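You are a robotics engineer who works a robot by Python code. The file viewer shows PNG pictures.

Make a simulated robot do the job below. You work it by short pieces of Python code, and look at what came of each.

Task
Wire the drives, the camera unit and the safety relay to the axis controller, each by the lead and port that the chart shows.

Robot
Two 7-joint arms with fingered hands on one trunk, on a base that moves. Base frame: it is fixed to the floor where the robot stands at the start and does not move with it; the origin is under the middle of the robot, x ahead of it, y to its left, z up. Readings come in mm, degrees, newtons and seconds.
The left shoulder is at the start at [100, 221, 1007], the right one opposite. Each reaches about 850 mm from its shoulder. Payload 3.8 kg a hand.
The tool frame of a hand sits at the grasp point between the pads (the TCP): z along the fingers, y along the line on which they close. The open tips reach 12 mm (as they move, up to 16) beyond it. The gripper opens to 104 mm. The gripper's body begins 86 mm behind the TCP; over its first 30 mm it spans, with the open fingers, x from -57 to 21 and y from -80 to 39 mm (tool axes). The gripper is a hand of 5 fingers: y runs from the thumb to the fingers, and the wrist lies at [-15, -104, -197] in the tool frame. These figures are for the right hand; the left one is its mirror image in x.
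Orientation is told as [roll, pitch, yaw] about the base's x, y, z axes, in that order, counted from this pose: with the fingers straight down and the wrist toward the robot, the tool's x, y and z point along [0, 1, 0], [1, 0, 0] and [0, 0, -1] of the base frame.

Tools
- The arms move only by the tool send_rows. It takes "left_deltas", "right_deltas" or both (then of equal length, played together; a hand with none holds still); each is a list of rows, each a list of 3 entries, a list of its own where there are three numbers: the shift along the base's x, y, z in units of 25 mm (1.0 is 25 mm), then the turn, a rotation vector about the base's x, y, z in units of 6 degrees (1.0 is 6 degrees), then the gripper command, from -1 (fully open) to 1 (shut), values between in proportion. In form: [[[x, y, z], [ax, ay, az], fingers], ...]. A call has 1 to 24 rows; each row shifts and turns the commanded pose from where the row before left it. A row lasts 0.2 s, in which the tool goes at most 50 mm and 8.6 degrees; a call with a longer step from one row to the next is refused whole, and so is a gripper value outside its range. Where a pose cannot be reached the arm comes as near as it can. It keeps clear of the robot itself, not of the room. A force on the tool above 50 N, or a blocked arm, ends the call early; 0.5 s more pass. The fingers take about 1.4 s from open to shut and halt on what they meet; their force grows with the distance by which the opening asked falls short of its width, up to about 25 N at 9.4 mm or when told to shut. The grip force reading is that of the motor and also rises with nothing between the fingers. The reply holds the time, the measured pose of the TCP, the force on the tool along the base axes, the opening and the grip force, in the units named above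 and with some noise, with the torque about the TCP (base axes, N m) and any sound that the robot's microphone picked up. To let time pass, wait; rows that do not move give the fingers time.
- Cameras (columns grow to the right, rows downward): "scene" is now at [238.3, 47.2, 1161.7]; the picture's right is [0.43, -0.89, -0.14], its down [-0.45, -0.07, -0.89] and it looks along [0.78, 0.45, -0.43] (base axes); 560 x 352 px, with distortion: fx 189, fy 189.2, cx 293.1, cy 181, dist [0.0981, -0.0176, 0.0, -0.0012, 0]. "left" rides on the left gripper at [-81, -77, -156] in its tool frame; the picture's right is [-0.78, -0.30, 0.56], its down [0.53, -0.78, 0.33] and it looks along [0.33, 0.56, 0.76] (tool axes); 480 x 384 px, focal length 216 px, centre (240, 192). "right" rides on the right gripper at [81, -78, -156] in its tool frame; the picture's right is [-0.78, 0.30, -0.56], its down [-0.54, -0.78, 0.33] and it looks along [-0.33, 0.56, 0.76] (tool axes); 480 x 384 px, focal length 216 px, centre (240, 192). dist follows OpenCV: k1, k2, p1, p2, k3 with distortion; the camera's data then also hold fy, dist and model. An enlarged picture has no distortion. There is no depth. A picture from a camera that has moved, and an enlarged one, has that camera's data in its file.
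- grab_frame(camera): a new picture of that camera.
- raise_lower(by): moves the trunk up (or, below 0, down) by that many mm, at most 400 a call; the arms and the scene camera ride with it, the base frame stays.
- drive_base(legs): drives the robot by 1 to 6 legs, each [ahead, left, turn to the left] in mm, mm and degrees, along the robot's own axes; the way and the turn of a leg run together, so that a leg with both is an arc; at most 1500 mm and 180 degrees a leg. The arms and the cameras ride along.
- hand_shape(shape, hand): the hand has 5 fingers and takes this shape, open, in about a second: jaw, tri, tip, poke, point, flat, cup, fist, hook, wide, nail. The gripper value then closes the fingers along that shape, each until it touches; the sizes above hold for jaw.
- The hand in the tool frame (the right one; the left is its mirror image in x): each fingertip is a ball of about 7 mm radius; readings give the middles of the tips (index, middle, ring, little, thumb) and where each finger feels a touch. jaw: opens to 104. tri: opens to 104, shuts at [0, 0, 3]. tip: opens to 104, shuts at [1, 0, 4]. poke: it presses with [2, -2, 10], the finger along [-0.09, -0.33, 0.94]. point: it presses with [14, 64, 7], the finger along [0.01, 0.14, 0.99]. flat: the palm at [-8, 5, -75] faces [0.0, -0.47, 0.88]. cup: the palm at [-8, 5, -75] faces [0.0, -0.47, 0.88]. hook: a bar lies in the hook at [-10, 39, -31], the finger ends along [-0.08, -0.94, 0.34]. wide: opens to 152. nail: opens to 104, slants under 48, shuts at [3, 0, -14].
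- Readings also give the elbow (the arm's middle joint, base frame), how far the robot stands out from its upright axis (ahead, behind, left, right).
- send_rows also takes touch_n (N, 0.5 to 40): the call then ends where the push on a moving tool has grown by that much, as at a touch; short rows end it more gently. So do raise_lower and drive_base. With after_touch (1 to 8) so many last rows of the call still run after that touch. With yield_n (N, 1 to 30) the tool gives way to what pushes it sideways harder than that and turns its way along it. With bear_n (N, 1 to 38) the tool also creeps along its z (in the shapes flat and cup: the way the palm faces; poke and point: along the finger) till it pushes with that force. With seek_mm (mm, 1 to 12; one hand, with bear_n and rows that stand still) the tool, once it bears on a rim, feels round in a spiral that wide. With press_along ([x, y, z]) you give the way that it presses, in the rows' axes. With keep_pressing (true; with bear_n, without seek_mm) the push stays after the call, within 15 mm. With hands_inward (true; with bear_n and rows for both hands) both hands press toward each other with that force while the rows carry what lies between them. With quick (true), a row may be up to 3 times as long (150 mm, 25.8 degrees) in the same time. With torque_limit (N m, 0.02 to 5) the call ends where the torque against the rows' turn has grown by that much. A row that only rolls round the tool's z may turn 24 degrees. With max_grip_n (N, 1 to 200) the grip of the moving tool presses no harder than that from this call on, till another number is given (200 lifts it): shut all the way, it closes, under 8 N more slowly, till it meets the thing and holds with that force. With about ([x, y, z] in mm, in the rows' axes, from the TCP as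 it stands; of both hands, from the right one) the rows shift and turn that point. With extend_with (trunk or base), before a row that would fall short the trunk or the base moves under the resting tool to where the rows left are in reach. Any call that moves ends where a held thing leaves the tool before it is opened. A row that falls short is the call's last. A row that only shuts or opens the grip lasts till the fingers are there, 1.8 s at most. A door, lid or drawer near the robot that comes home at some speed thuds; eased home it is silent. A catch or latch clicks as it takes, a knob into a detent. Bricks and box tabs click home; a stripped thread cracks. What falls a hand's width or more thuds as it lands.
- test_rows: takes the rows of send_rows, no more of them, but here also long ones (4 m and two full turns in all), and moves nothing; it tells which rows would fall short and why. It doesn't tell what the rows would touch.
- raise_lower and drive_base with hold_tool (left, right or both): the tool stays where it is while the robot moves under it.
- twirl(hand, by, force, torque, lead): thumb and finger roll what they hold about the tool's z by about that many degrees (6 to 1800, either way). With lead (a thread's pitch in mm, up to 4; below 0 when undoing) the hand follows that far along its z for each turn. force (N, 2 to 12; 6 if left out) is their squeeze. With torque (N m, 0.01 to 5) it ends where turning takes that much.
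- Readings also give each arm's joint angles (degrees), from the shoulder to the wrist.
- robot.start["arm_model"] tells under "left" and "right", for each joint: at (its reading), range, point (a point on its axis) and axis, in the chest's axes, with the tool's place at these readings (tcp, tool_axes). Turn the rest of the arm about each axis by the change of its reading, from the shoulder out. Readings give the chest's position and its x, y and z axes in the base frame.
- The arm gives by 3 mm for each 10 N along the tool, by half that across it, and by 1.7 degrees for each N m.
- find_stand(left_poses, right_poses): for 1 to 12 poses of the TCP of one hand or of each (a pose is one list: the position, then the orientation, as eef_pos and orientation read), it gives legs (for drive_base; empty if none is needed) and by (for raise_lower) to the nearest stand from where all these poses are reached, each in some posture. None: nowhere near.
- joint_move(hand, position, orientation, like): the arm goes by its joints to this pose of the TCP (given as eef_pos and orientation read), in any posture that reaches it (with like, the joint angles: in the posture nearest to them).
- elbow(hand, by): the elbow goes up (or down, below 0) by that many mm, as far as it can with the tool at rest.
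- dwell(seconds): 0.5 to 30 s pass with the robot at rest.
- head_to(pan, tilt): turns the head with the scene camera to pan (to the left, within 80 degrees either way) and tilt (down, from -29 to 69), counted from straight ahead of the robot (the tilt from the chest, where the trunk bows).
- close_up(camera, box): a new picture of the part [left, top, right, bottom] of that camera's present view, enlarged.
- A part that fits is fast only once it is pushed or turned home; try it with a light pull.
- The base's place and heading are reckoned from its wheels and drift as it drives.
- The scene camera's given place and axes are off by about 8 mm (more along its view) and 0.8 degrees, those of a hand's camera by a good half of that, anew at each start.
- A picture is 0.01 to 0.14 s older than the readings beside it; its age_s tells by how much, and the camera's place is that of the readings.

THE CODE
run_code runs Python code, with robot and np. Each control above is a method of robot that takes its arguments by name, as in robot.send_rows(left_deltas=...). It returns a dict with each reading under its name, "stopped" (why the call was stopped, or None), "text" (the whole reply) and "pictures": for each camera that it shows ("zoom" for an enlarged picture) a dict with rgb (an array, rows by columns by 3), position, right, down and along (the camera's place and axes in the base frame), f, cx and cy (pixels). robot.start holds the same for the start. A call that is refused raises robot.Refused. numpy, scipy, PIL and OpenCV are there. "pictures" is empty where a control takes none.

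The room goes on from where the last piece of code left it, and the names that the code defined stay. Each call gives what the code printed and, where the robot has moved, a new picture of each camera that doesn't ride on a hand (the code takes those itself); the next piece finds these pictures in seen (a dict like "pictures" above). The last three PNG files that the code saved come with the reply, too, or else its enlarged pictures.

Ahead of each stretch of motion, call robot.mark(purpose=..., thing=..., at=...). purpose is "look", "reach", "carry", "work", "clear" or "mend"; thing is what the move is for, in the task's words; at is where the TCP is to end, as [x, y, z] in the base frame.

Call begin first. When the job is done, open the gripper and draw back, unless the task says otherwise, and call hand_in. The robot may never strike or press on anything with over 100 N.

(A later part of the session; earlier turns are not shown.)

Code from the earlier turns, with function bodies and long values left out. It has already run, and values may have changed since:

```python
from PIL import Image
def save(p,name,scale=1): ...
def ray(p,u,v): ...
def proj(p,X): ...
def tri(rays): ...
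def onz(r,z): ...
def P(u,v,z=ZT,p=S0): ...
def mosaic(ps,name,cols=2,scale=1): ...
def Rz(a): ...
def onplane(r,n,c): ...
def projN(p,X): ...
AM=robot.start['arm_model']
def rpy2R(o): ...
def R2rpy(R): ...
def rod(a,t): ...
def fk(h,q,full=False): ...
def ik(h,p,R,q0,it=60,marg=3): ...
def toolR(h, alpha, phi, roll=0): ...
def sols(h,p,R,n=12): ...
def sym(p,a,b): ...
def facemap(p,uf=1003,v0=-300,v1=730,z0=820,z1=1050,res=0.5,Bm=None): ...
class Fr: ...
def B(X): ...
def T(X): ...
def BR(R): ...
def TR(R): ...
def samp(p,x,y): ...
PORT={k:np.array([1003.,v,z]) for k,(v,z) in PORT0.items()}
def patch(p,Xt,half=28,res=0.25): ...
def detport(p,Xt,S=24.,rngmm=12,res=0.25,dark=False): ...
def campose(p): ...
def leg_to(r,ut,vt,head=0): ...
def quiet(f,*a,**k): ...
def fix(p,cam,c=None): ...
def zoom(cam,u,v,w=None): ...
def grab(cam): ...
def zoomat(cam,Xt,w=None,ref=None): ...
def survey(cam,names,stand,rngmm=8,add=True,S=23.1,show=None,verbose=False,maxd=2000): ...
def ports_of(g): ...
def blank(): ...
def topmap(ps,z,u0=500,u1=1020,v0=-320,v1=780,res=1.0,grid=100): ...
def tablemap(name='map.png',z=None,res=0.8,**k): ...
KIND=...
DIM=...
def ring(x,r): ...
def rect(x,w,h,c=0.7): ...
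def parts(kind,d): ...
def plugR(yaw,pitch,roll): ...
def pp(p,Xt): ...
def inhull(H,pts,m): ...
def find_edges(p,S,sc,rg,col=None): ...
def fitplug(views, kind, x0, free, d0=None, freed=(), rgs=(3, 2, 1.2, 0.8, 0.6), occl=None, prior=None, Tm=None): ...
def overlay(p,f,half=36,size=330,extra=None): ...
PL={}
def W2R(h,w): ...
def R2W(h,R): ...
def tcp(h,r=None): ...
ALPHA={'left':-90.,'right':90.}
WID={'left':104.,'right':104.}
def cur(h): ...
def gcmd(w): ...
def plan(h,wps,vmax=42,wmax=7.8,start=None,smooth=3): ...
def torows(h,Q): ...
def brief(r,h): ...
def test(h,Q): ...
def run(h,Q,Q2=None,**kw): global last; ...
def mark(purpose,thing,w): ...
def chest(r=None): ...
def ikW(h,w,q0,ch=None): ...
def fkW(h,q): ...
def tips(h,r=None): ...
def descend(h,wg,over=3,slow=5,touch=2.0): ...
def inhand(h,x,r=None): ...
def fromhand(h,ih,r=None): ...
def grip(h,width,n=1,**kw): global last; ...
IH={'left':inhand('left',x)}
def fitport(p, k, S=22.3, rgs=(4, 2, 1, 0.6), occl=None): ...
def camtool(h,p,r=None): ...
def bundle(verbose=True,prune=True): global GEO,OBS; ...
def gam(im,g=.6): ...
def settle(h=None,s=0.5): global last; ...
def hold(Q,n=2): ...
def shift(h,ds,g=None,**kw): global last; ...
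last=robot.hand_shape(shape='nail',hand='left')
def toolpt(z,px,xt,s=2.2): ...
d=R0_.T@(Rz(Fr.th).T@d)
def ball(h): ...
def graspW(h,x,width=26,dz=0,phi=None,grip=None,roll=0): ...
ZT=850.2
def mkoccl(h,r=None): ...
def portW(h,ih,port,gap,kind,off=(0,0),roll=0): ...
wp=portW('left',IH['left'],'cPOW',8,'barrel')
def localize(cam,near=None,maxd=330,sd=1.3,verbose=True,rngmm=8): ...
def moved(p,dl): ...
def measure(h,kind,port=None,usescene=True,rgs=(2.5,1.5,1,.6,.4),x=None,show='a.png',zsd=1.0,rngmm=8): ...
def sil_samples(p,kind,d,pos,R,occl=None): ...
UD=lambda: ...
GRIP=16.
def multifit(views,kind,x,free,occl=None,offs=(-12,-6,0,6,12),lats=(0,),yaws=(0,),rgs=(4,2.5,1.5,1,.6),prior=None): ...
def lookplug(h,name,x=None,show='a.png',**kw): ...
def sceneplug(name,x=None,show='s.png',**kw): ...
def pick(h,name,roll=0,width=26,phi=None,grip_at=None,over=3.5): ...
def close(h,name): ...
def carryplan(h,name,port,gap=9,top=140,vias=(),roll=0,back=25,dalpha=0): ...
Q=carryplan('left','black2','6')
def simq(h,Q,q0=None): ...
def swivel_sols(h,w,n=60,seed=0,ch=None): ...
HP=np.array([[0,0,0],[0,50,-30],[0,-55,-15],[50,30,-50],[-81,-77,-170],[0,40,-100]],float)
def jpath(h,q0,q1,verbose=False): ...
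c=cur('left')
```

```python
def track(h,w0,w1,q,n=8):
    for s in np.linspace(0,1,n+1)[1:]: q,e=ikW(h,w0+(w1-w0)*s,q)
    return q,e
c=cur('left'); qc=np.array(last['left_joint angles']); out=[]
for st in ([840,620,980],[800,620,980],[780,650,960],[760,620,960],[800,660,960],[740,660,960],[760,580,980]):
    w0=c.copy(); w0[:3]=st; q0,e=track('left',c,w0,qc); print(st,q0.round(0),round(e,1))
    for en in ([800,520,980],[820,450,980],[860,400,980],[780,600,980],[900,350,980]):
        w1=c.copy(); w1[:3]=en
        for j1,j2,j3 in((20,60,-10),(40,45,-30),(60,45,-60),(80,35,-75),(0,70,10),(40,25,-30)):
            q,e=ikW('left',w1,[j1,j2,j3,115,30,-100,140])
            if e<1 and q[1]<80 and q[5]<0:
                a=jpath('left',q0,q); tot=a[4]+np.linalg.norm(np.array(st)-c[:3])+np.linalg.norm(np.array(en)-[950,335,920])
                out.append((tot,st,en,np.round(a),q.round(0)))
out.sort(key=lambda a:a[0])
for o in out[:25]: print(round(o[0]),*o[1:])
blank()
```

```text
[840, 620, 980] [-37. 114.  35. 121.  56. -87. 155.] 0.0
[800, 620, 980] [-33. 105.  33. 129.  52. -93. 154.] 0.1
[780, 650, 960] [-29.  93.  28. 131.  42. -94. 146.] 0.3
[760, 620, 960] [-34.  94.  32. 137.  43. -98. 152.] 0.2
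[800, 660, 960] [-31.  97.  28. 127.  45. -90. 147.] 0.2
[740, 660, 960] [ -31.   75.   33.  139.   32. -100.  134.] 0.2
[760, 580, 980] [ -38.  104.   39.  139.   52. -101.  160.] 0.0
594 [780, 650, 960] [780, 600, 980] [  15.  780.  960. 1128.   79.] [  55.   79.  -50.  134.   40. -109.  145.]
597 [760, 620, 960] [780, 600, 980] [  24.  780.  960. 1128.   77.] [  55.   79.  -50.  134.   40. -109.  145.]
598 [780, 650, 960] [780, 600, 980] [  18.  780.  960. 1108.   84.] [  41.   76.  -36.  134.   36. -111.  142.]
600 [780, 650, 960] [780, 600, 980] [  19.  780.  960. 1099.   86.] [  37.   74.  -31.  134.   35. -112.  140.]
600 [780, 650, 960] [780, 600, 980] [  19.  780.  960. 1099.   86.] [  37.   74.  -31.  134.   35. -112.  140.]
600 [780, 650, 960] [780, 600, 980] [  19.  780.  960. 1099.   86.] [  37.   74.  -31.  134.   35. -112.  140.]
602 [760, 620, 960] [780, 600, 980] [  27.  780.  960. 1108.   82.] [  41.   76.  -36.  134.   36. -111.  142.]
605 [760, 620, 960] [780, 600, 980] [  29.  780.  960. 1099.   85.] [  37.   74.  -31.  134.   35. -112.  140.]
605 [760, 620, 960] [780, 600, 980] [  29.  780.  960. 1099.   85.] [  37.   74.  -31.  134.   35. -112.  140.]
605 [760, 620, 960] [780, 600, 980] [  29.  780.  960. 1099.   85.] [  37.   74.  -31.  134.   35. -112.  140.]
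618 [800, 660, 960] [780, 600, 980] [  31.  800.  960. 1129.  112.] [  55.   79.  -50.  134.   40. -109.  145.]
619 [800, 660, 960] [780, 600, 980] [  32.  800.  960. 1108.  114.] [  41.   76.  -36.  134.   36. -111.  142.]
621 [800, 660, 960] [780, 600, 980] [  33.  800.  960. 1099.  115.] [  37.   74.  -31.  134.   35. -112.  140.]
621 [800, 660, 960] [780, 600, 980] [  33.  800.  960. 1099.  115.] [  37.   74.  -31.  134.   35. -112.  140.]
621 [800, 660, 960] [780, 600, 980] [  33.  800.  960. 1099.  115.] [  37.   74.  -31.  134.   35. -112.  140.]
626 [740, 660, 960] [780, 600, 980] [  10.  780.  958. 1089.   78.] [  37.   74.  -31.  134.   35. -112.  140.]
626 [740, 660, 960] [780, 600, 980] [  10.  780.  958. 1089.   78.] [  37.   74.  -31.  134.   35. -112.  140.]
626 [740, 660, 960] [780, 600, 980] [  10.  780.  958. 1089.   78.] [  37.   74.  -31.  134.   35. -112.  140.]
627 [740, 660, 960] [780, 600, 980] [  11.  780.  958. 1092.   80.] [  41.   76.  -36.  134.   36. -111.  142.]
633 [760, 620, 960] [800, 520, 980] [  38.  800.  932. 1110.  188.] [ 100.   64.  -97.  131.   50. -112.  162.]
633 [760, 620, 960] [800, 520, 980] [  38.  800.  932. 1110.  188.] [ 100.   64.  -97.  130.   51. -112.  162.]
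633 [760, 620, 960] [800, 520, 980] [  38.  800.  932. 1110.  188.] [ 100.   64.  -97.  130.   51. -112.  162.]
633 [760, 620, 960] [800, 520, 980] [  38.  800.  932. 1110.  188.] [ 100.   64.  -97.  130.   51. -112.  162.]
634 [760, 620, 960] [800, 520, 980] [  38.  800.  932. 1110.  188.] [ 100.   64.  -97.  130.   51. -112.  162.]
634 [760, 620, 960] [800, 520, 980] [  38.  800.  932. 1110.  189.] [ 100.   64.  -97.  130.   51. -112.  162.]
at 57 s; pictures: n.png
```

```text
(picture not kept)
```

```python
for ro in (0,-15):
    w=portW('left',IH['left'],'6',-9,'barrel',roll=ro)
    for q in sorted(swivel_sols('left',w,14),key=lambda q:q[0]):
        if q[5]<0: print(ro,q.round(0),fkW('left',q)[2][3].round(0))
mark('carry','black lead plug to controller port 6',portW('left',IH['left'],'6',-9,'barrel',roll=-15))
c=cur('left'); a=c.copy(); a[2]+=22; b=c.copy(); b[:3]=[870,590,940]; s=c.copy(); s[:3]=[775,635,975]
Q=plan('left',[a,b,s],vmax=[8,26,30]); test('left',Q)
run('left',Q)
q0=np.array(last['left_joint angles']); out=[]
for en in ([800,540,990],[790,580,985],[820,500,990]):
    w1=cur('left'); w1[:3]=en; w1[5]=-15
    for j1,j2,j3 in((40,60,-30),(60,50,-55),(80,45,-75)):
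        q,e=ikW('left',w1,[j1,j2,j3,125,30,-100,140]); print(en,q.round(0),round(e,1),np.round(jpath('left',q0,q)))
blank()
```

```text
0 [ 48. -20. -14.  65. -50. -97. 111.] [592. 343. 982.]
0 [ 48. -20. -14.  64. -50. -97. 111.] [592. 343. 982.]
0 [ 49. -19. -15.  64. -48. -98. 111.] [594. 346. 982.]
0 [ 49. -18. -15.  64. -48. -98. 112.] [594. 348. 982.]
0 [  50.  -15.  -20.   64.  -42. -100.  114.] [600. 362. 982.]
0 [  54.   -7.  -33.   64.  -26. -105.  121.] [617. 397. 990.]
0 [  66.    5.  -59.   64.    5. -108.  136.] [ 648.  449. 1032.]
0 [  78.   10.  -79.   64.   27. -105.  148.] [ 666.  469. 1078.]
0 [  79.   10.  -80.   64.   28. -104.  148.] [ 667.  470. 1081.]
-15 [ 47. -19.  -8.  72. -39. -97. 109.] [589. 347. 976.]
-15 [ 47. -19.  -8.  72. -39. -97. 109.] [589. 349. 976.]
-15 [ 47. -19.  -8.  72. -39. -97. 109.] [589. 349. 976.]
-15 [ 47. -17. -10.  72. -36. -98. 111.] [592. 357. 975.]
-15 [  53.   -3.  -29.   72.  -13. -104.  124.] [615. 420. 983.]
-15 [  63.   10.  -51.   72.   13. -104.  139.] [ 640.  476. 1020.]
-15 [  72.   15.  -66.   72.   28. -100.  147.] [ 654.  499. 1055.]
-15 [ 75.  16. -71.  72.  33. -99. 150.] [ 658.  504. 1068.]
every row is in reach
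left fingertips at the last pose, as now bent (base frame): [[487.0, 864.0, 989.0], [464.0, 840.0, 1023.0], [448.0, 831.0, 1021.0], [436.0, 826.0, 1020.0], [495.0, 842.0, 991.0]]
t60.0 left tcp [775.2 633.3 976.6] a,phi,roll [ 3.3 27.8  0. ] F [ 1.   0.7 -0.9] w 5.9 gf 10.8 q [-21, 96, 22, 134, 46, -96, 149] elb [ 426.  733. 1193.] | stop: None
   > left_touch: [[-7.0, 5.2, -12.2], -, -, -, [-5.1, -8.0, -11.8]]
   > left joints allow a turn about the tool's z of: [100.0, -30.0]
[800, 540, 990] [  45.   67.  -32.  131.   46. -112.  146.] 0.2 [  16.  800.  971. 1080.  134.]
[800, 540, 990] [  53.   70.  -41.  131.   50. -109.  149.] 0.1 [  14.  800.  971. 1103.  130.]
[800, 540, 990] [  71.   75.  -61.  131.   55. -104.  153.] 0.2 [  13.  800.  969. 1129.  126.]
[790, 580, 985] [  30.   74.  -18.  132.   49. -105.  142.] 0.1 [  11.  790.  977. 1096.   80.]
[790, 580, 985] [ 48.  81. -39. 132.  54. -99. 147.] 0.2 [   8.  790.  977. 1137.   74.]
[790, 580, 985] [ 70.  84. -61. 132.  56. -96. 149.] 0.0 [   9.  790.  976. 1153.   76.]
[820, 500, 990] [  66.   62.  -55.  127.   50. -112.  154.] 0.2 [  23.  820.  958. 1092.  189.]
[820, 500, 990] [  66.   62.  -55.  127.   50. -112.  154.] 0.2 [  23.  820.  958. 1092.  189.]
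[820, 500, 990] [  73.   64.  -62.  127.   52. -110.  156.] 0.1 [  24.  820.  957. 1103.  187.]
at 60 s; pictures: scene, n.png
```

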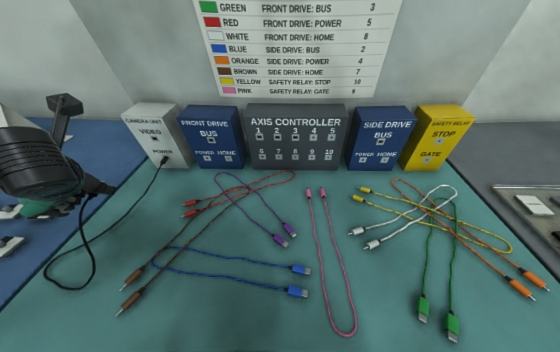

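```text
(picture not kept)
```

```python
settle('left'); print(last['left_fingertips'])
x=fromhand('left',IH['left'])
zh=zoomat('left',x[:3]-[8,0,0],90); zs_=zoomat('scene',x[:3],70)
mosaic([gam(zh['rgb'],.8),gam(zs_['rgb'],.7)],'a.png',2,1.3)
```

```text
t60.8 left tcp [775.2 633.7 976.2] a,phi,roll [ 3.3 27.8  0. ] F [-0.1  0.7  0. ] w 5.6 gf 11.6 q [-21, 96, 22, 134, 46, -96, 149] elb [ 426.  733. 1193.] | stop: None
   > left_mean force: [0.38, -0.35, -0.1]
   > left_touch: [[-3.5, 4.8, -12.7], -, -, -, [-2.9, -8.2, -13.1]]
   > right_mean force: [0.02, 0.08, -0.32]
[[-5.3, 9.3, -13.1], [8.1, -2.8, -59.0], [25.5, -3.9, -65.4], [37.7, -5.0, -71.3], [-2.7, -11.8, -15.1]]
at 61 s; pictures: scene, a.png
```

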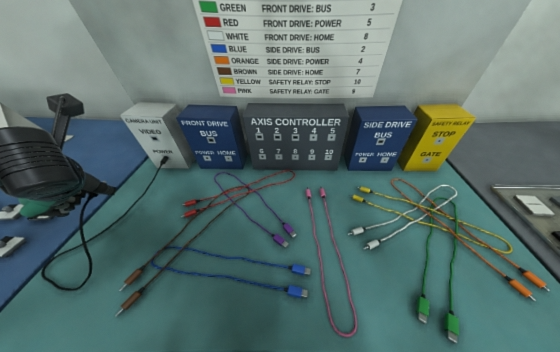

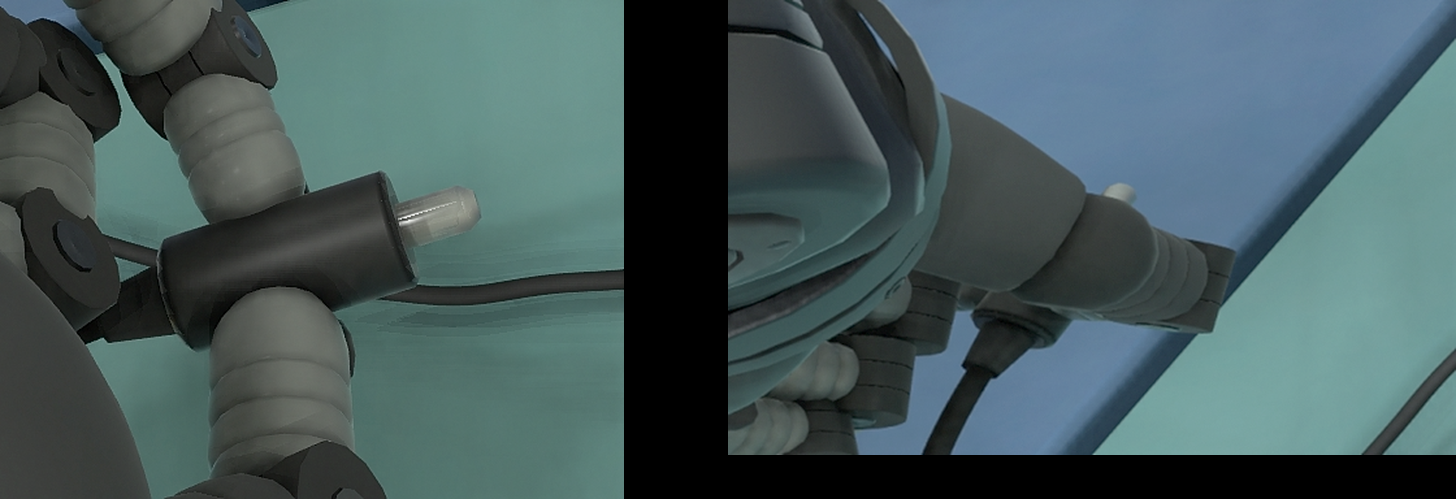

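```python
def holdfit(h,kind,x=None,pitches=(0,8,16,24),usescene=False,show='a.png',zsd=2.5):
    x=fromhand(h,IH[h]) if x is None else np.array(x,float); n=plugR(*x[3:])[:,0]; c=x[:3]-n*GRIP
    zh=zoomat(h,x[:3]-n*2,90); zs_=zoomat('scene',x[:3],70); oc=mkoccl(h); t=tips(h)[[0,4]]; p0,R=tcp(h); mid=t.mean(0); best=None
    free=[0,1,2,3,4] if kind in('jack','barrel') else [0,1,2,3,4,5]
    def prior(xx,dd):
        nn=plugR(*xx[3:])[:,0]; cc=xx[:3]+nn*((mid-xx[:3])@nn)-mid
        return np.r_[(cc@R[:,1])/0.7,(cc@np.cross(nn,R[:,1]))/zsd,(xx[5]-x[5])/4]
    for dp in pitches:
        x0=x.copy(); x0[4]+=dp; x0[:3]=c+plugR(*x0[3:])[:,0]*GRIP
        f=fitplug([zh]+([zs_] if usescene else []),kind,x0,free,rgs=(3,2,1.2,.8,.5,.4),occl=oc,prior=prior); s=(2*f['inl']-1)*f['n']
        if best is None or s>best[0]: best=(s,f)
    f=best[1]; nn=plugR(*f['x'][3:])[:,0]; cc=f['x'][:3]+nn*((mid-f['x'][:3])@nn)-mid
    print('fit',f['x'],'inl %.2f'%f['inl'],f['n'],'sd',f['sd'],'| pinch behind front %.1f'%((f['x'][:3]-mid)@nn),'axis off tips',cc)
    if show: mosaic([gam(overlay(zh,f,size=480,half=32),.8),gam(overlay(zs_,f,size=480,half=40),.7)],show,2)
    return f
print(fromhand('left',IH['left']))
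f=holdfit('left','barrel',show='a.png')
f2=holdfit('left','barrel',x=f['x'],pitches=(0,),usescene=True,show='b.png')
```

```text
[786.22 632.46 990.43   1.6    0.22  -0.2 ]
fit [788.89 632.81 988.81   2.18  -1.84  -0.2 ] inl 0.92 83 sd [0.13 0.42 0.92 0.92 1.83] | pinch behind front 16.7 axis off tips [-0.04 -0.06 -1.19]
fit [788.6  632.35 989.82   0.07   2.6   -0.2 ] inl 0.81 122 sd [0.08 0.09 0.14 0.43 0.66] | pinch behind front 16.3 axis off tips [ 0.07  0.09 -1.46]
at 61 s; pictures: a.png, b.png
```

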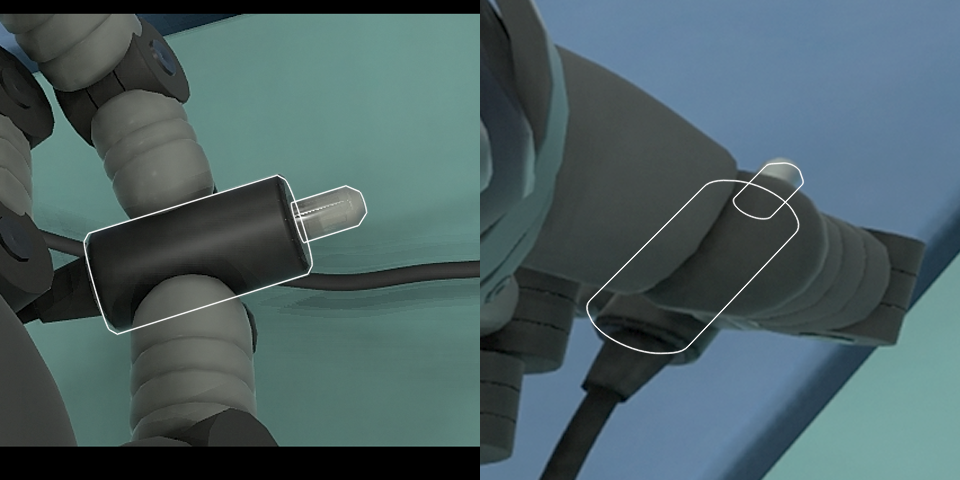

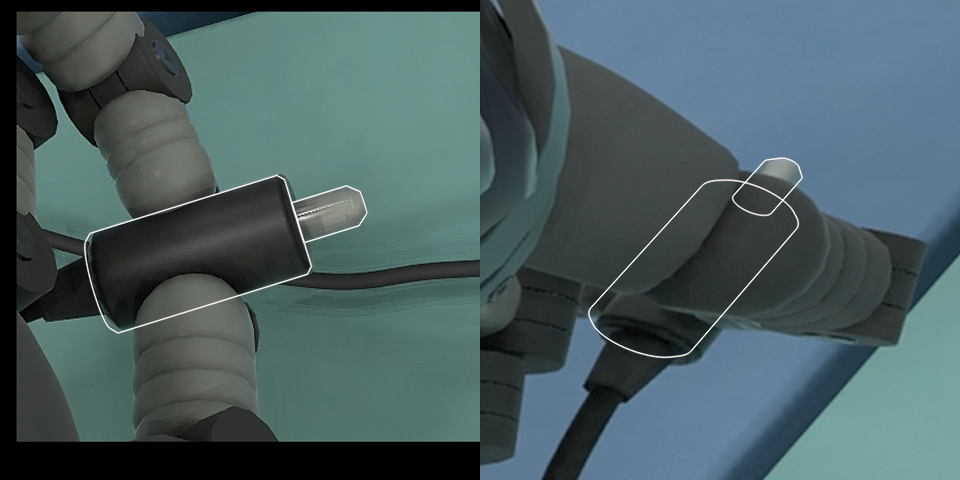

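```python
IH['left']=inhand('left',f2['x'])
def jmove(h,w,like):
    global last
    q,e=ikW(h,w,like); print('to',q.round(0),round(e,1),'path dev,umax,zmin,elbow,len',np.round(jpath(h,np.array(last[h+'_joint angles']),q)))
    last=robot.joint_move(hand=h,position=B(w[:3]).tolist(),orientation=R2rpy(BR(W2R(h,w))).tolist(),like=q.tolist()); ALPHA[h]=w[3]; brief(last,h)
w1=cur('left'); w1[:3]=[820,500,990]; w1[5]=-15
jmove('left',w1,[73,64,-62,127,52,-110,156])
wp=portW('left',IH['left'],'6',14,'barrel',roll=-15); print(wp)
d=wp.copy(); d[:3]+=[-50,20,50]; e=wp.copy(); e[:3]+=[-14,0,5]
Q=hold(plan('left',[d,e,wp],vmax=[32,22,8]),3); test('left',Q); simq('left',Q); blank()
```

```text
to [  73.   64.  -62.  127.   52. -110.  156.] 0.0 path dev,umax,zmin,elbow,len [  24.  820.  957. 1102.  188.]
Traceback (most recent call last):
  File "code55", line 8, in <module>
    jmove('left',w1,[73,64,-62,127,52,-110,156])
    ~~~~~^^^^^^^^^^^^^^^^^^^^^^^^^^^^^^^^^^^^^^^
  File "code55", line 6, in jmove
    last=robot.joint_move(hand=h,position=B(w[:3]).tolist(),orientation=R2rpy(BR(W2R(h,w))).tolist(),like=q.tolist()); ALPHA[h]=w[3]; brief(last,h)
Refused: it found no way there; nothing moved
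at 61 s; pictures: scene
```

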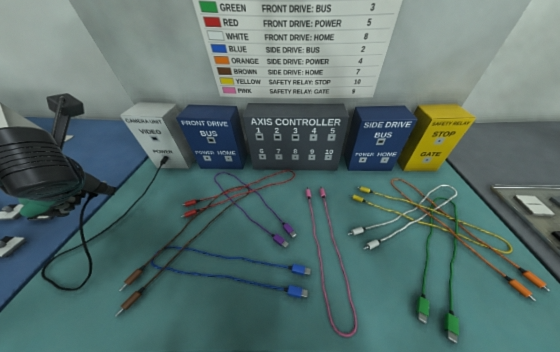

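```python
wp=portW('left',IH['left'],'6',14,'barrel',roll=-15); print(wp)
d=wp.copy(); d[:3]+=[-50,20,50]; e=wp.copy(); e[:3]+=[-14,0,5]
Q=plan('left',[d,e,wp],vmax=[32,22,8]); t=test('left',Q)
a=cur('left'); a[:3]=[760,630,975]; a[5]=-15
Q=plan('left',[a,d,e,wp],vmax=[20,32,22,8]); t=test('left',Q); simq('left',Q)
blank()
```

```text
[965.89 331.92 896.06   3.3   24.35 -14.83   0.  ]
left hand would fall short: row 11, 12, 13, 14, 15, 17 (row 11: joint 1, 2, 7 at its end (1 is at the shoulder); short by 26.0 mm and 1.0 degrees; another posture of the arm reaches the last pose; with extend_with the robot looks for a place from which the rows are in reach)
left fingertips at the last pose, as now bent (base frame): [[767.0, 643.0, 906.0], [739.0, 629.0, 944.0], [722.0, 621.0, 944.0], [711.0, 615.0, 944.0], [772.0, 622.0, 913.0]]
left hand would fall short: row 13, 14, 15, 16, 17, 19 (row 13: joint 1, 2, 7 at its end (1 is at the shoulder); short by 19.0 mm and 0.0 degrees; another posture of the arm reaches the last pose; with extend_with the robot looks for a place from which the rows are in reach)
left fingertips at the last pose, as now bent (base frame): [[767.0, 643.0, 907.0], [739.0, 629.0, 945.0], [723.0, 621.0, 945.0], [711.0, 616.0, 945.0], [773.0, 623.0, 913.0]]
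0 [-21.  96.  22. 134.  47. -96. 149.] err 0.1 elbow [ 427.  734. 1193.]
4 [-14.  89.  20. 133.  56. -91. 147.] err 0.4 elbow [ 411.  737. 1163.]
8 [-48. 124.  48. 122.  70. -83. 169.] err 0.3 elbow [ 545.  675. 1257.]
12 [-63. 144.  63. 104.  75. -85. 169.] err 11.2 elbow [ 626.  598. 1241.]
16 [-63. 144.  58. 102.  73. -68. 169.] err 66.4 elbow [ 626.  600. 1239.]
19 [-63. 144.  56. 101.  73. -64. 169.] err 77.8 elbow [ 626.  600. 1238.]
at 61 s; pictures: scene, n.png
```

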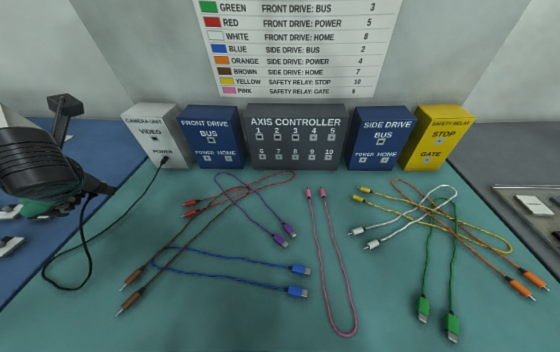

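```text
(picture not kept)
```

```python
for en,like in (([800,540,990],[71,75,-61,131,55,-104,153]),([800,570,985],[48,75,-39,130,54,-99,147]),([790,600,980],[35,78,-28,132,50,-99,143])):
    w1=cur('left'); w1[:3]=en; w1[5]=-15
    try:
        jmove('left',w1,like); break
    except robot.Refused as ex: print('refused',ex)
Q=plan('left',[d,e,wp],vmax=[32,22,8]); t=test('left',Q); simq('left',Q)
blank()
```

```text
to [  71.   75.  -61.  131.   55. -104.  153.] 0.0 path dev,umax,zmin,elbow,len [  13.  800.  969. 1130.  128.]
refused it found no way there; nothing moved
to [  49.   77.  -39.  130.   52. -102.  147.] 0.0 path dev,umax,zmin,elbow,len [  12.  800.  974. 1120.   95.]
t63.4 left tcp [800.3 569.5 985.3] a,phi,roll [  3.1  27.7 -14.8] F [ 0.7 -0.1 -0.8] w 6.3 gf 10.9 q [47, 76, -36, 130, 51, -103, 146] elb [ 456.  722. 1116.] | stop: None
   > left_touch: [[-4.3, 5.4, -13.1], -, -, -, [-3.4, -8.1, -13.7]]
every row is in reach
left fingertips at the last pose, as now bent (base frame): [[767.0, 642.0, 907.0], [740.0, 629.0, 945.0], [723.0, 621.0, 945.0], [712.0, 615.0, 945.0], [774.0, 622.0, 914.0]]
0 [  47.   76.  -36.  130.   51. -103.  146.] err 0.0 elbow [ 458.  723. 1115.]
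4 [  64.   56.  -54.  121.   45. -112.  151.] err 0.4 elbow [ 544.  676. 1083.]
8 [  77.   35.  -70.  102.   45. -112.  157.] err 0.0 elbow [ 628.  592. 1091.]
12 [  77.   22.  -75.   83.   41. -105.  155.] err 0.0 elbow [ 654.  530. 1081.]
15 [  77.   19.  -75.   77.   40. -102.  154.] err 0.1 elbow [ 657.  517. 1080.]
at 63 s; pictures: scene, n.png
```

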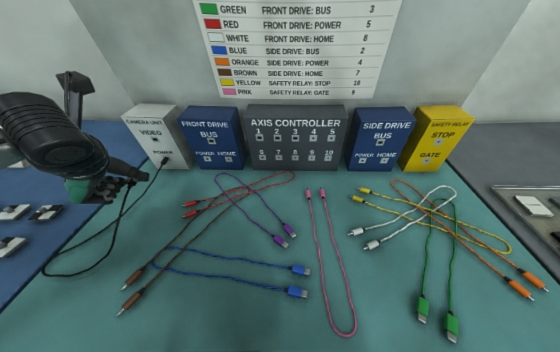

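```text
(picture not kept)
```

```python
d=wp.copy(); d[:3]=[915,350,990]; e=wp.copy(); e[:3]+=[-12,0,8]
run('left',hold(plan('left',[d,e,wp],vmax=[34,22,8]),3))
f=measure('left','barrel','6',zsd=1.5)
```

```text
t67.2 left tcp [965.3 333.5 894.8] a,phi,roll [  3.6  24.8 -15.1] F [-0.1  0.4  0.3] w 5.7 gf 11.8 q [78, 20, -75, 77, 40, -102, 154] elb [ 658.  520. 1082.] | stop: None
   > left_mean force: [0.05, -0.1, -0.35]
   > left_touch: [[-3.9, 5.2, -13.5], -, -, -, [-4.3, -7.8, -12.9]]
   > right_mean force: [0.3, 0.1, -0.25]
   > left joints allow a turn about the tool's z of: [360.0, -50.0]
left local shift [ 0.42  0.1  -0.49] ['6', '7', '1', 'fHOME'] res 0.07
scene local shift [-0.15 -0.11  0.01] ['7', '8', 'fHOME'] res 0.02
hand  [980.4  334.46 908.7    3.01   2.49 -15.44] inl 0.87 86
both  [980.54 334.61 907.79   3.01   2.34 -15.44] inl 0.88 100
TIP-PORT [-12.91   1.19  -1.28] front -22.04
at 67 s; pictures: scene, a.png
```

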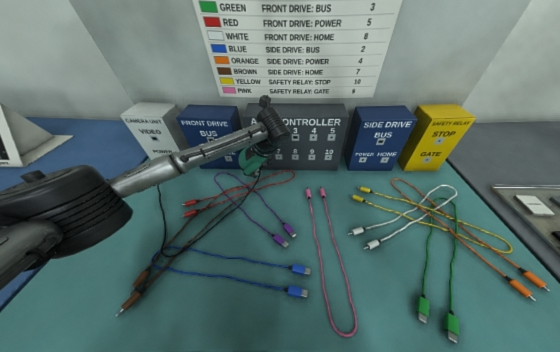

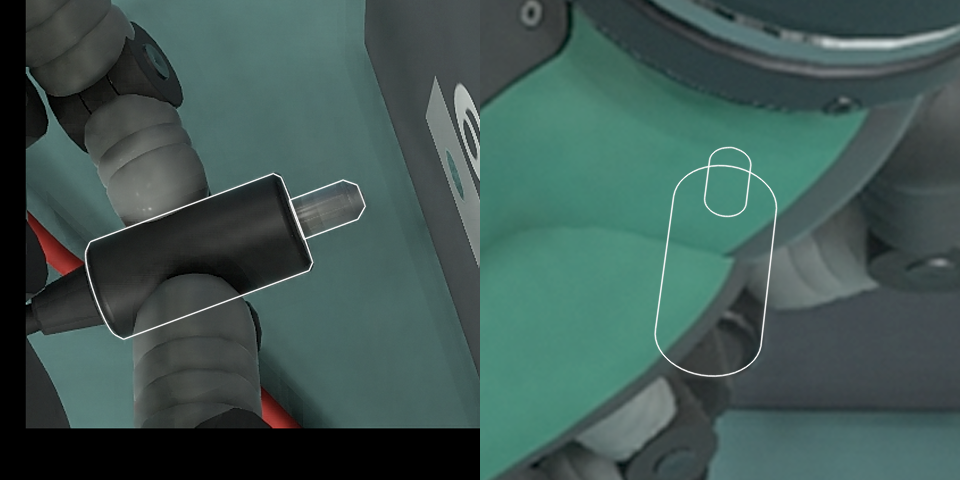

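```python
def correct(h,f,kind,port,gap,kp=0.6,x=None):
    # relative correction: turn the plug square about its tip and bring the tip to 'gap' on the port's axis
    x=f['x'] if x is None else x; Rp=plugR(*x[3:]); tip=x[:3]+Rp[:,0]*DIM[kind][3]; p,R=tcp(h)
    Rn=plugR(0,x[4]*(1-kp),x[5] if kind in('jack','barrel') else 0); D=Rn@Rp.T
    tgt=PORT[port]-f['dh']+[-gap,0,0]
    return np.r_[tgt+D@(p-tip),R2W(h,D@R),WID[h]]
xm=(f['x']+f['xh'])/2
IH['left']=inhand('left',xm)
w=correct('left',f,'barrel','6',3,x=xm); print(w-cur('left'))
mark('work','black lead plug into controller port 6',w[:3]+[12,0,0])
run('left',hold(plan('left',[w],vmax=3.5,wmax=2),3))
f=measure('left','barrel','6',zsd=1.0,usescene=False)
zr=zoomat('right',f['x'][:3]); Image.fromarray(gam(overlay(zr,f,size=480,half=50),.7)).save('b.png')
```

```text
[ 9.59  0.16  1.43 -2.62 -1.5   0.02  0.  ]
t68.9 left tcp [975.7 332.6 895.7] a,phi,roll [  1.1  23.  -15.1] F [ 0.4 -0.7 -0.9] w 5.7 gf 11.3 q [79, 19, -75, 74, 42, -100, 149] elb [ 657.  516. 1082.] | stop: None
   > left_mean force: [0.08, 0.09, 0.0]
   > left_touch: [[-3.3, 4.9, -13.0], -, -, -, [-3.8, -8.0, -13.8]]
   > right_mean force: [0.13, 0.21, -0.18]
   > left joints allow a turn about the tool's z of: [360.0, -60.0]
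left local shift [-0.18 -0.93  0.77] ['6', '7', '1', 'fHOME'] res 0.07
scene local shift [-0.12 -0.08  0.08] ['7', '8', 'fHOME'] res 0.02
hand  [991.47 335.09 908.63  -0.11   0.96 -15.47] inl 0.98 86
TIP-PORT [-2.56  0.14  0.6 ] front -11.71
at 69 s; pictures: scene, a.png, b.png
```

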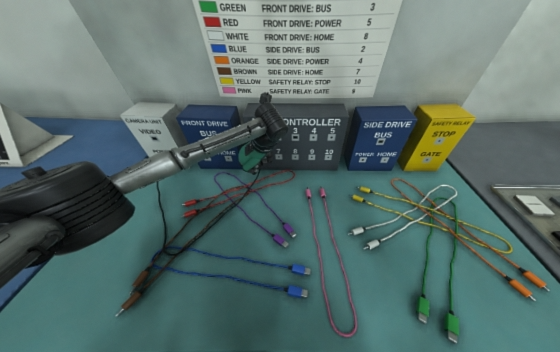

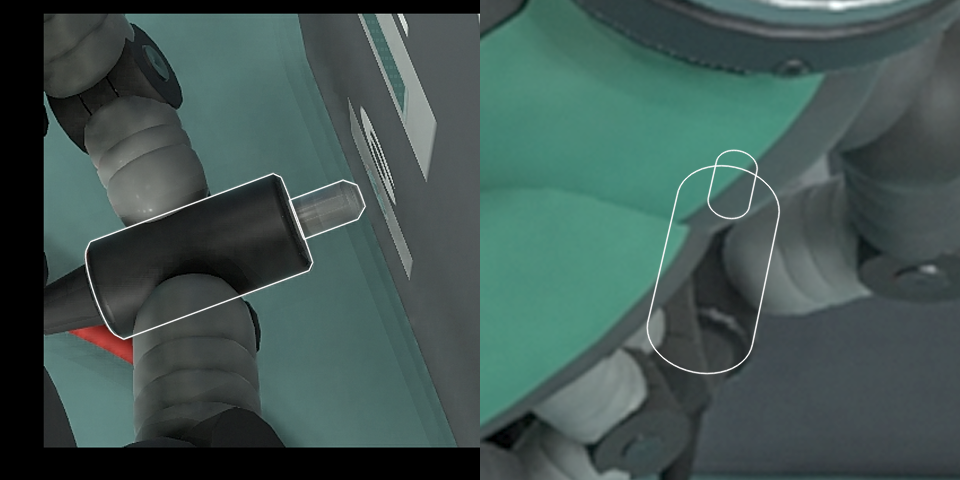

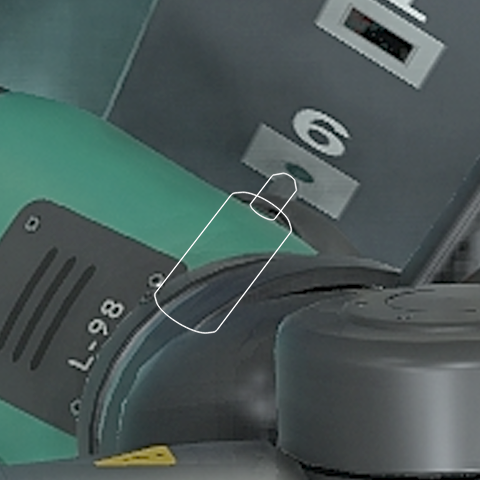

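```python
IH['left']=inhand('left',f['x'])
def enter(h,f,kind,port,touch=3.5):
    t=f['tip']; u0=tcp(h)[0][0]; gap=-t[0]
    n=int(np.ceil(gap+DIM[kind][3]+1))
    shift(h,[[0.8,-t[1]*.5,-t[2]*.5]]*2+[[1.,0,0]]*(n-1),touch_n=touch)
    settle(); depth=tcp(h)[0][0]-u0-gap; print('hand went in by %.1f'%depth, 'mean F',Rz(Fr.th).T@np.array(last[h+'_mean force']))
    return depth
dp=enter('left',f,'barrel','6')
f=measure('left','barrel','6',zsd=1.0,usescene=False,rgs=(4,2.5,1.5,1,.6,.4))
zr=zoomat('right',f['x'][:3]); Image.fromarray(gam(overlay(moved(zr,-f['dh']),f,size=480,half=40),.7)).save('b.png')
```

```text
t71.3 left tcp [981.7 332.4 897.1] a,phi,roll [  1.1  23.  -15.1] F [-0.8 -0.8 -0.5] w 5.6 gf 25.2 q [79, 18, -75, 72, 41, -99, 148] elb [ 663.  511. 1085.] | stop: stopped in row 9 (left hand): the force on the tool changed by as much as was asked; the commanded pose now lies on the row's line, as far along as the tool got
   > left_touch: [[-3.4, 5.5, -11.7], -, -, -, [-4.2, -8.2, -12.2]]
   > left joints allow a turn about the tool's z of: [360.0, -50.0]
   > stopped in row 9 (left hand): the force on the tool changed by as much as was asked; the commanded pose now lies on the row's line, as far along as the tool got
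hand went in by 3.2 mean F [-1.51 -0.61 -0.47]
left no port seen
scene local shift [-0.13 -0.28  0.06] ['7', '8', 'fHOME'] res 0.03
hand  [994.7  333.56 909.18   1.01  -0.77 -15.47] inl 0.91 64
TIP-PORT [ 0.85 -0.28  0.11] front -8.3
at 72 s; pictures: scene, a.png, b.png
```

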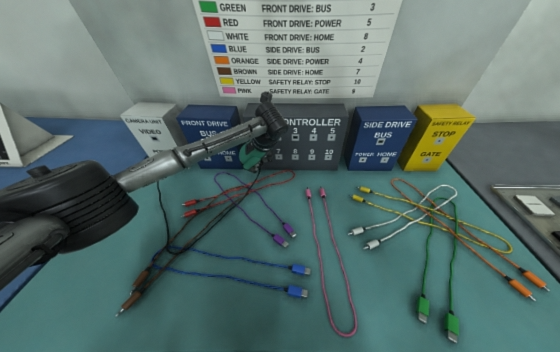

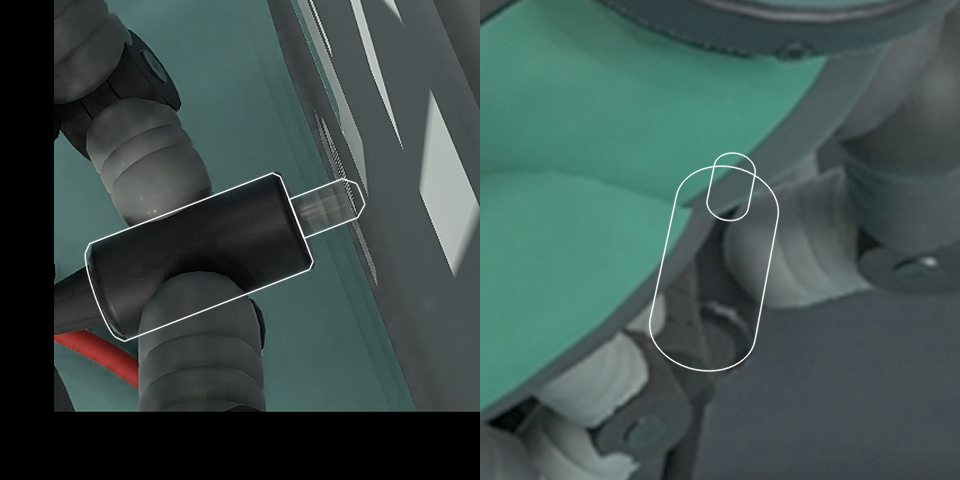

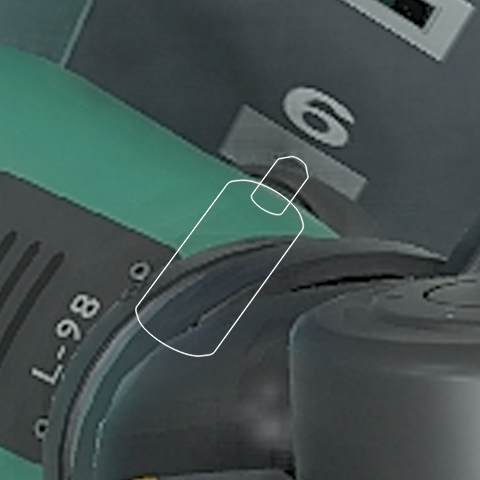

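```python
IH['left']=inhand('left',f['x'])
shift('left',[[0,0,0]]*4,bear_n=14,press_along=UD(),seek_mm=2)
settle('left')
zr=zoomat('right',PORT['6']-[12,0,0]); zh=zoomat('left',PORT['6']-[12,0,0],100); zs_=zoomat('scene',PORT['6']-[12,0,0],60)
mosaic([gam(zh['rgb'],.8),gam(zr['rgb'],.7),gam(zs_['rgb'],.7)],'a.png',3)
```

```text
t89.3 left tcp [987.3 330.9 894.8] a,phi,roll [  1.3  26.6 -15.8] F [-4.7  1.6  1.9] w 6.4 gf 24.9 q [77, 18, -73, 73, 37, -98, 151] elb [ 658.  508. 1078.] | stop: None
   > left_mean force: [-4.72, -1.75, -0.32]
   > left_touch: [[-4.1, 4.3, -10.7], -, -, -, [-3.3, -8.5, -12.2]]
   > right_mean force: [-0.04, -0.03, 0.01]
   > left joints allow a turn about the tool's z of: [360.0, -60.0]
   > the left tool went since the first touch: [4.0, 0.7, -0.6]
t89.9 left tcp [987.3 330.9 894.6] a,phi,roll [  1.2  26.6 -15.7] F [-5.5  2.6  0.9] w 6.5 gf 24.9 q [77, 18, -73, 73, 37, -98, 151] elb [ 658.  508. 1078.] | stop: None
   > left_mean force: [-5.48, -0.76, 0.33]
   > left_touch: [[-5.3, 5.2, -11.7], -, -, -, [-4.4, -7.9, -11.5]]
   > right_mean force: [0.3, 0.09, -0.22]
at 90 s; pictures: scene, a.png
```

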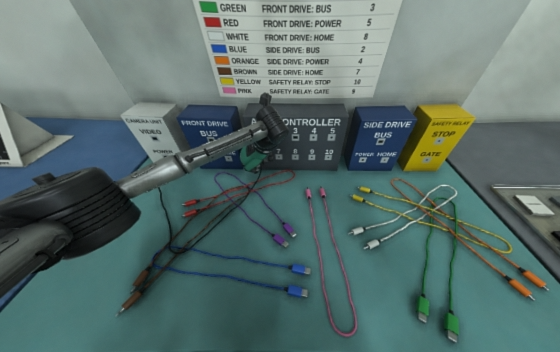

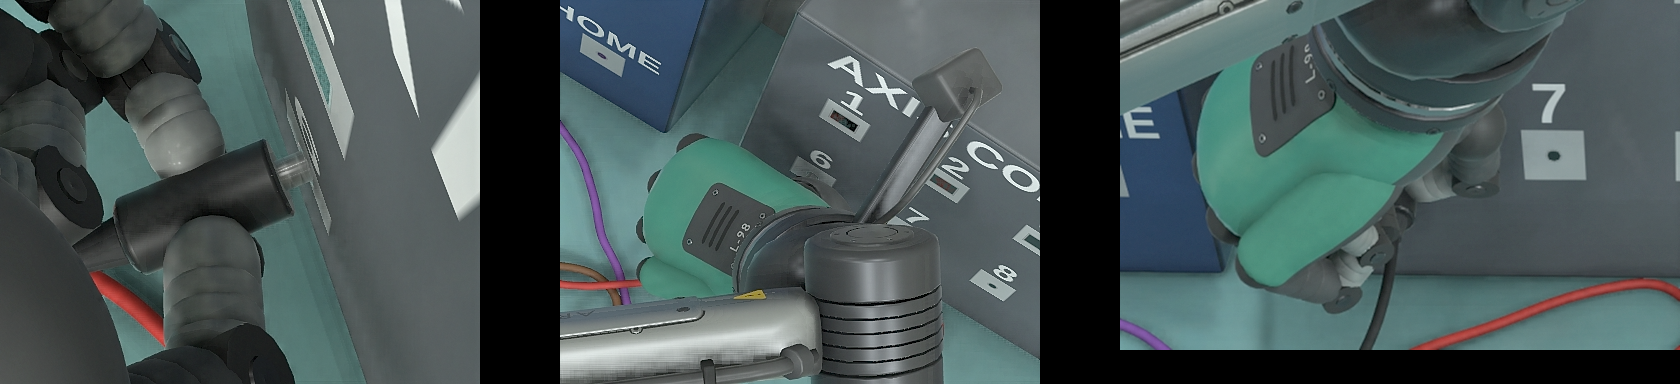

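```python
x=fromhand('left',IH['left']); x[:3]=[996.5,333.5,908.9]; x[3]=5; x[4]=0
f=measure('left','barrel','6',zsd=1.0,usescene=False,rgs=(4,2.5,1.5,1,.6,.4),x=x)
t=tips('left')[[0,4]]; print(t,t.mean(0))
save({'rgb':gam(zoomat('left',PORT['6']-[14,0,0],60)['rgb'],.7)},'b.png',1.8)
```

```text
left local shift [-0.19 -0.84 -0.2 ] ['6', '7'] res 0.03
scene local shift [-0.23 -0.16  0.06] ['7', '8', 'fHOME'] res 0.04
hand  [997.87 334.41 908.71   3.44   0.6  -16.09] inl 0.79 48
TIP-PORT [ 3.81  0.11 -0.34] front -5.32
[[983.93 342.78 906.02]
 [983.35 322.66 912.09]] [983.64 332.72 909.05]
at 90 s; pictures: a.png, b.png
```

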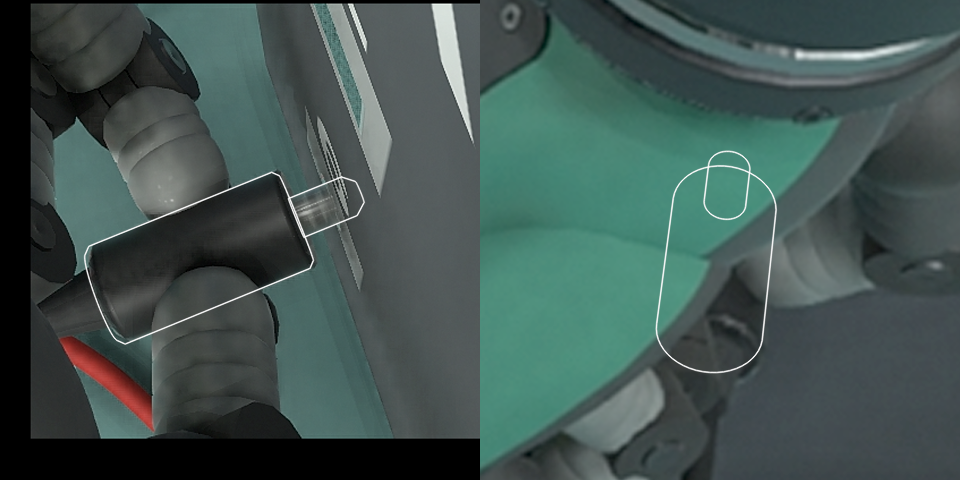

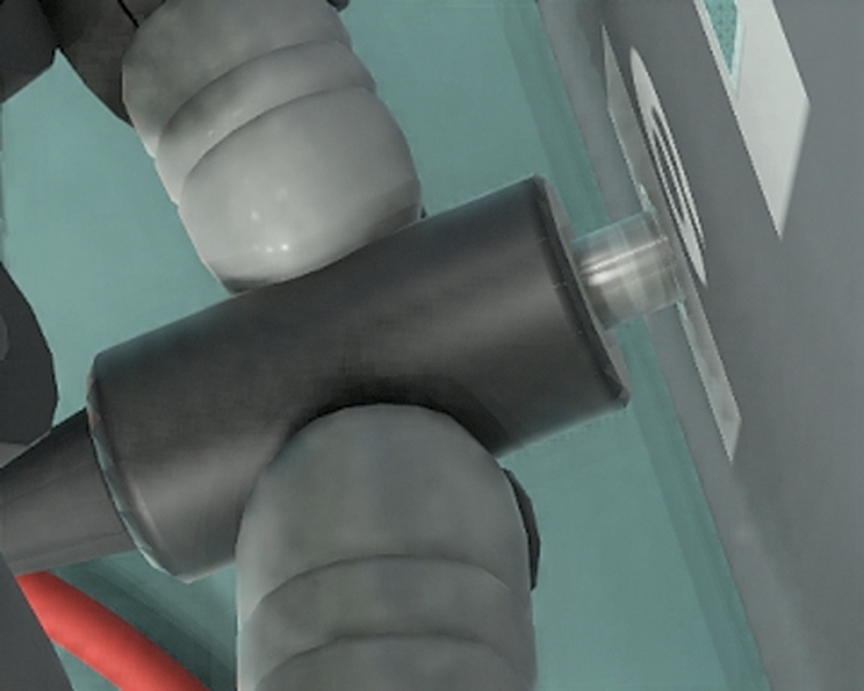

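```python
IH['left']=inhand('left',f['x'])
shift('left',[[0,0.7,0]]*2+[[0,0,0]]*5,bear_n=16,press_along=UD())
f=measure('left','barrel',None,zsd=1.0,usescene=False,rgs=(4,2.5,1.5,1,.6,.4))
```

```text
t91.4 left tcp [988.6 331.8 895.6] a,phi,roll [  1.2  26.6 -15.7] F [-15.1  -0.3  -0.4] w 6.7 gf 24.6 q [77, 17, -73, 72, 37, -98, 150] elb [ 657.  508. 1075.] | stop: None
   > left_mean force: [-12.79, -5.09, 0.04]
   > left_touch: [[-5.0, 5.1, -10.4], -, -, -, [-2.6, -7.8, -12.1]]
   > right_mean force: [-0.4, 0.15, 0.28]
   > left joints allow a turn about the tool's z of: [360.0, -50.0]
hand  [1001.33  334.22  909.46    3.39    0.3   -16.09] inl 0.78 32
at 91 s; pictures: scene, a.png
```

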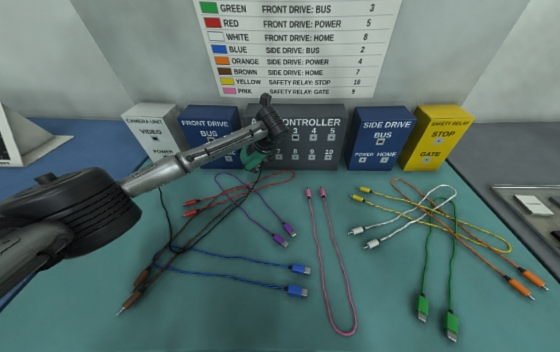

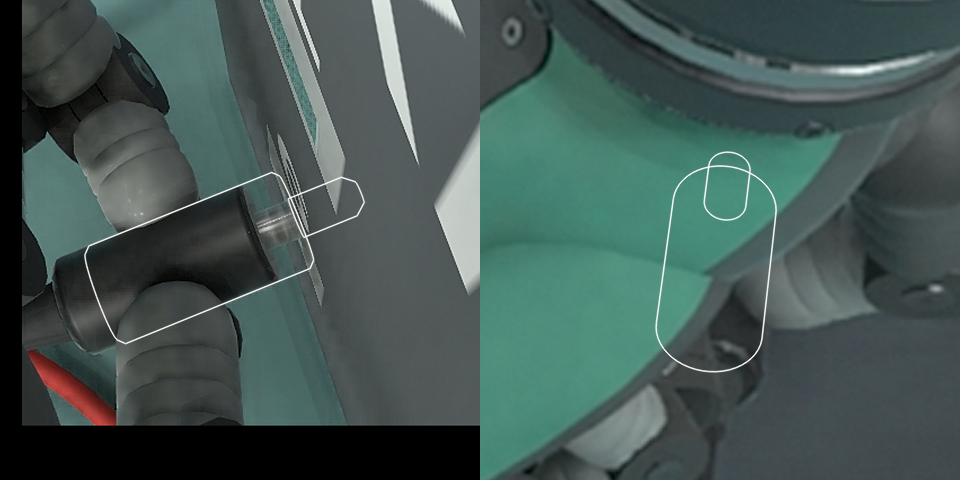

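```python
settle('left'); print(last['left_moment'],last['left_fingertips'])
x=np.array([997.8,334.4,908.7,3,0,-16])
f=measure('left','barrel','6',zsd=1.0,usescene=False,rgs=(2.5,1.5,1,.6,.4),x=x)
t=tips('left')[[0,4]]; print(t,t.mean(0))
zr=zoomat('right',PORT['6']-[12,0,0],50); zs_=zoomat('scene',PORT['6']-[22,0,0],30)
mosaic([gam(zoomat('left',PORT['6']-[14,0,0],60)['rgb'],.7),gam(zr['rgb'],.7),gam(zs_['rgb'],.5)],'b.png',2,1.3)
```

```text
t91.9 left tcp [988.6 331.8 895.6] a,phi,roll [  1.2  26.6 -15.7] F [-15.1  -0.8  -0.6] w 6.7 gf 24.9 q [77, 17, -73, 72, 37, -98, 150] elb [ 657.  508. 1075.] | stop: None
   > left_mean force: [-14.21, -5.13, -0.07]
   > left_touch: [[-4.7, 5.2, -10.8], -, -, -, [-3.5, -9.1, -12.3]]
   > right_mean force: [0.26, 0.47, 0.31]
[0.05, -0.19, 0.07] [[-3.6, 8.4, -14.1], [7.7, -0.9, -58.9], [25.5, -3.9, -65.4], [37.0, -5.2, -71.1], [-2.1, -13.4, -16.4]]
left no port seen
scene local shift [-0.23 -0.2   0.11] ['7', '8', 'fHOME'] res 0.05
hand  [995.79 334.12 908.56   2.64   0.52 -16.  ] inl 0.84 50
TIP-PORT [ 1.93  0.55 -0.31] front -7.21
[[985.29 343.69 907.02]
 [983.34 323.03 914.25]] [984.32 333.36 910.63]
at 92 s; pictures: scene, a.png, b.png
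```

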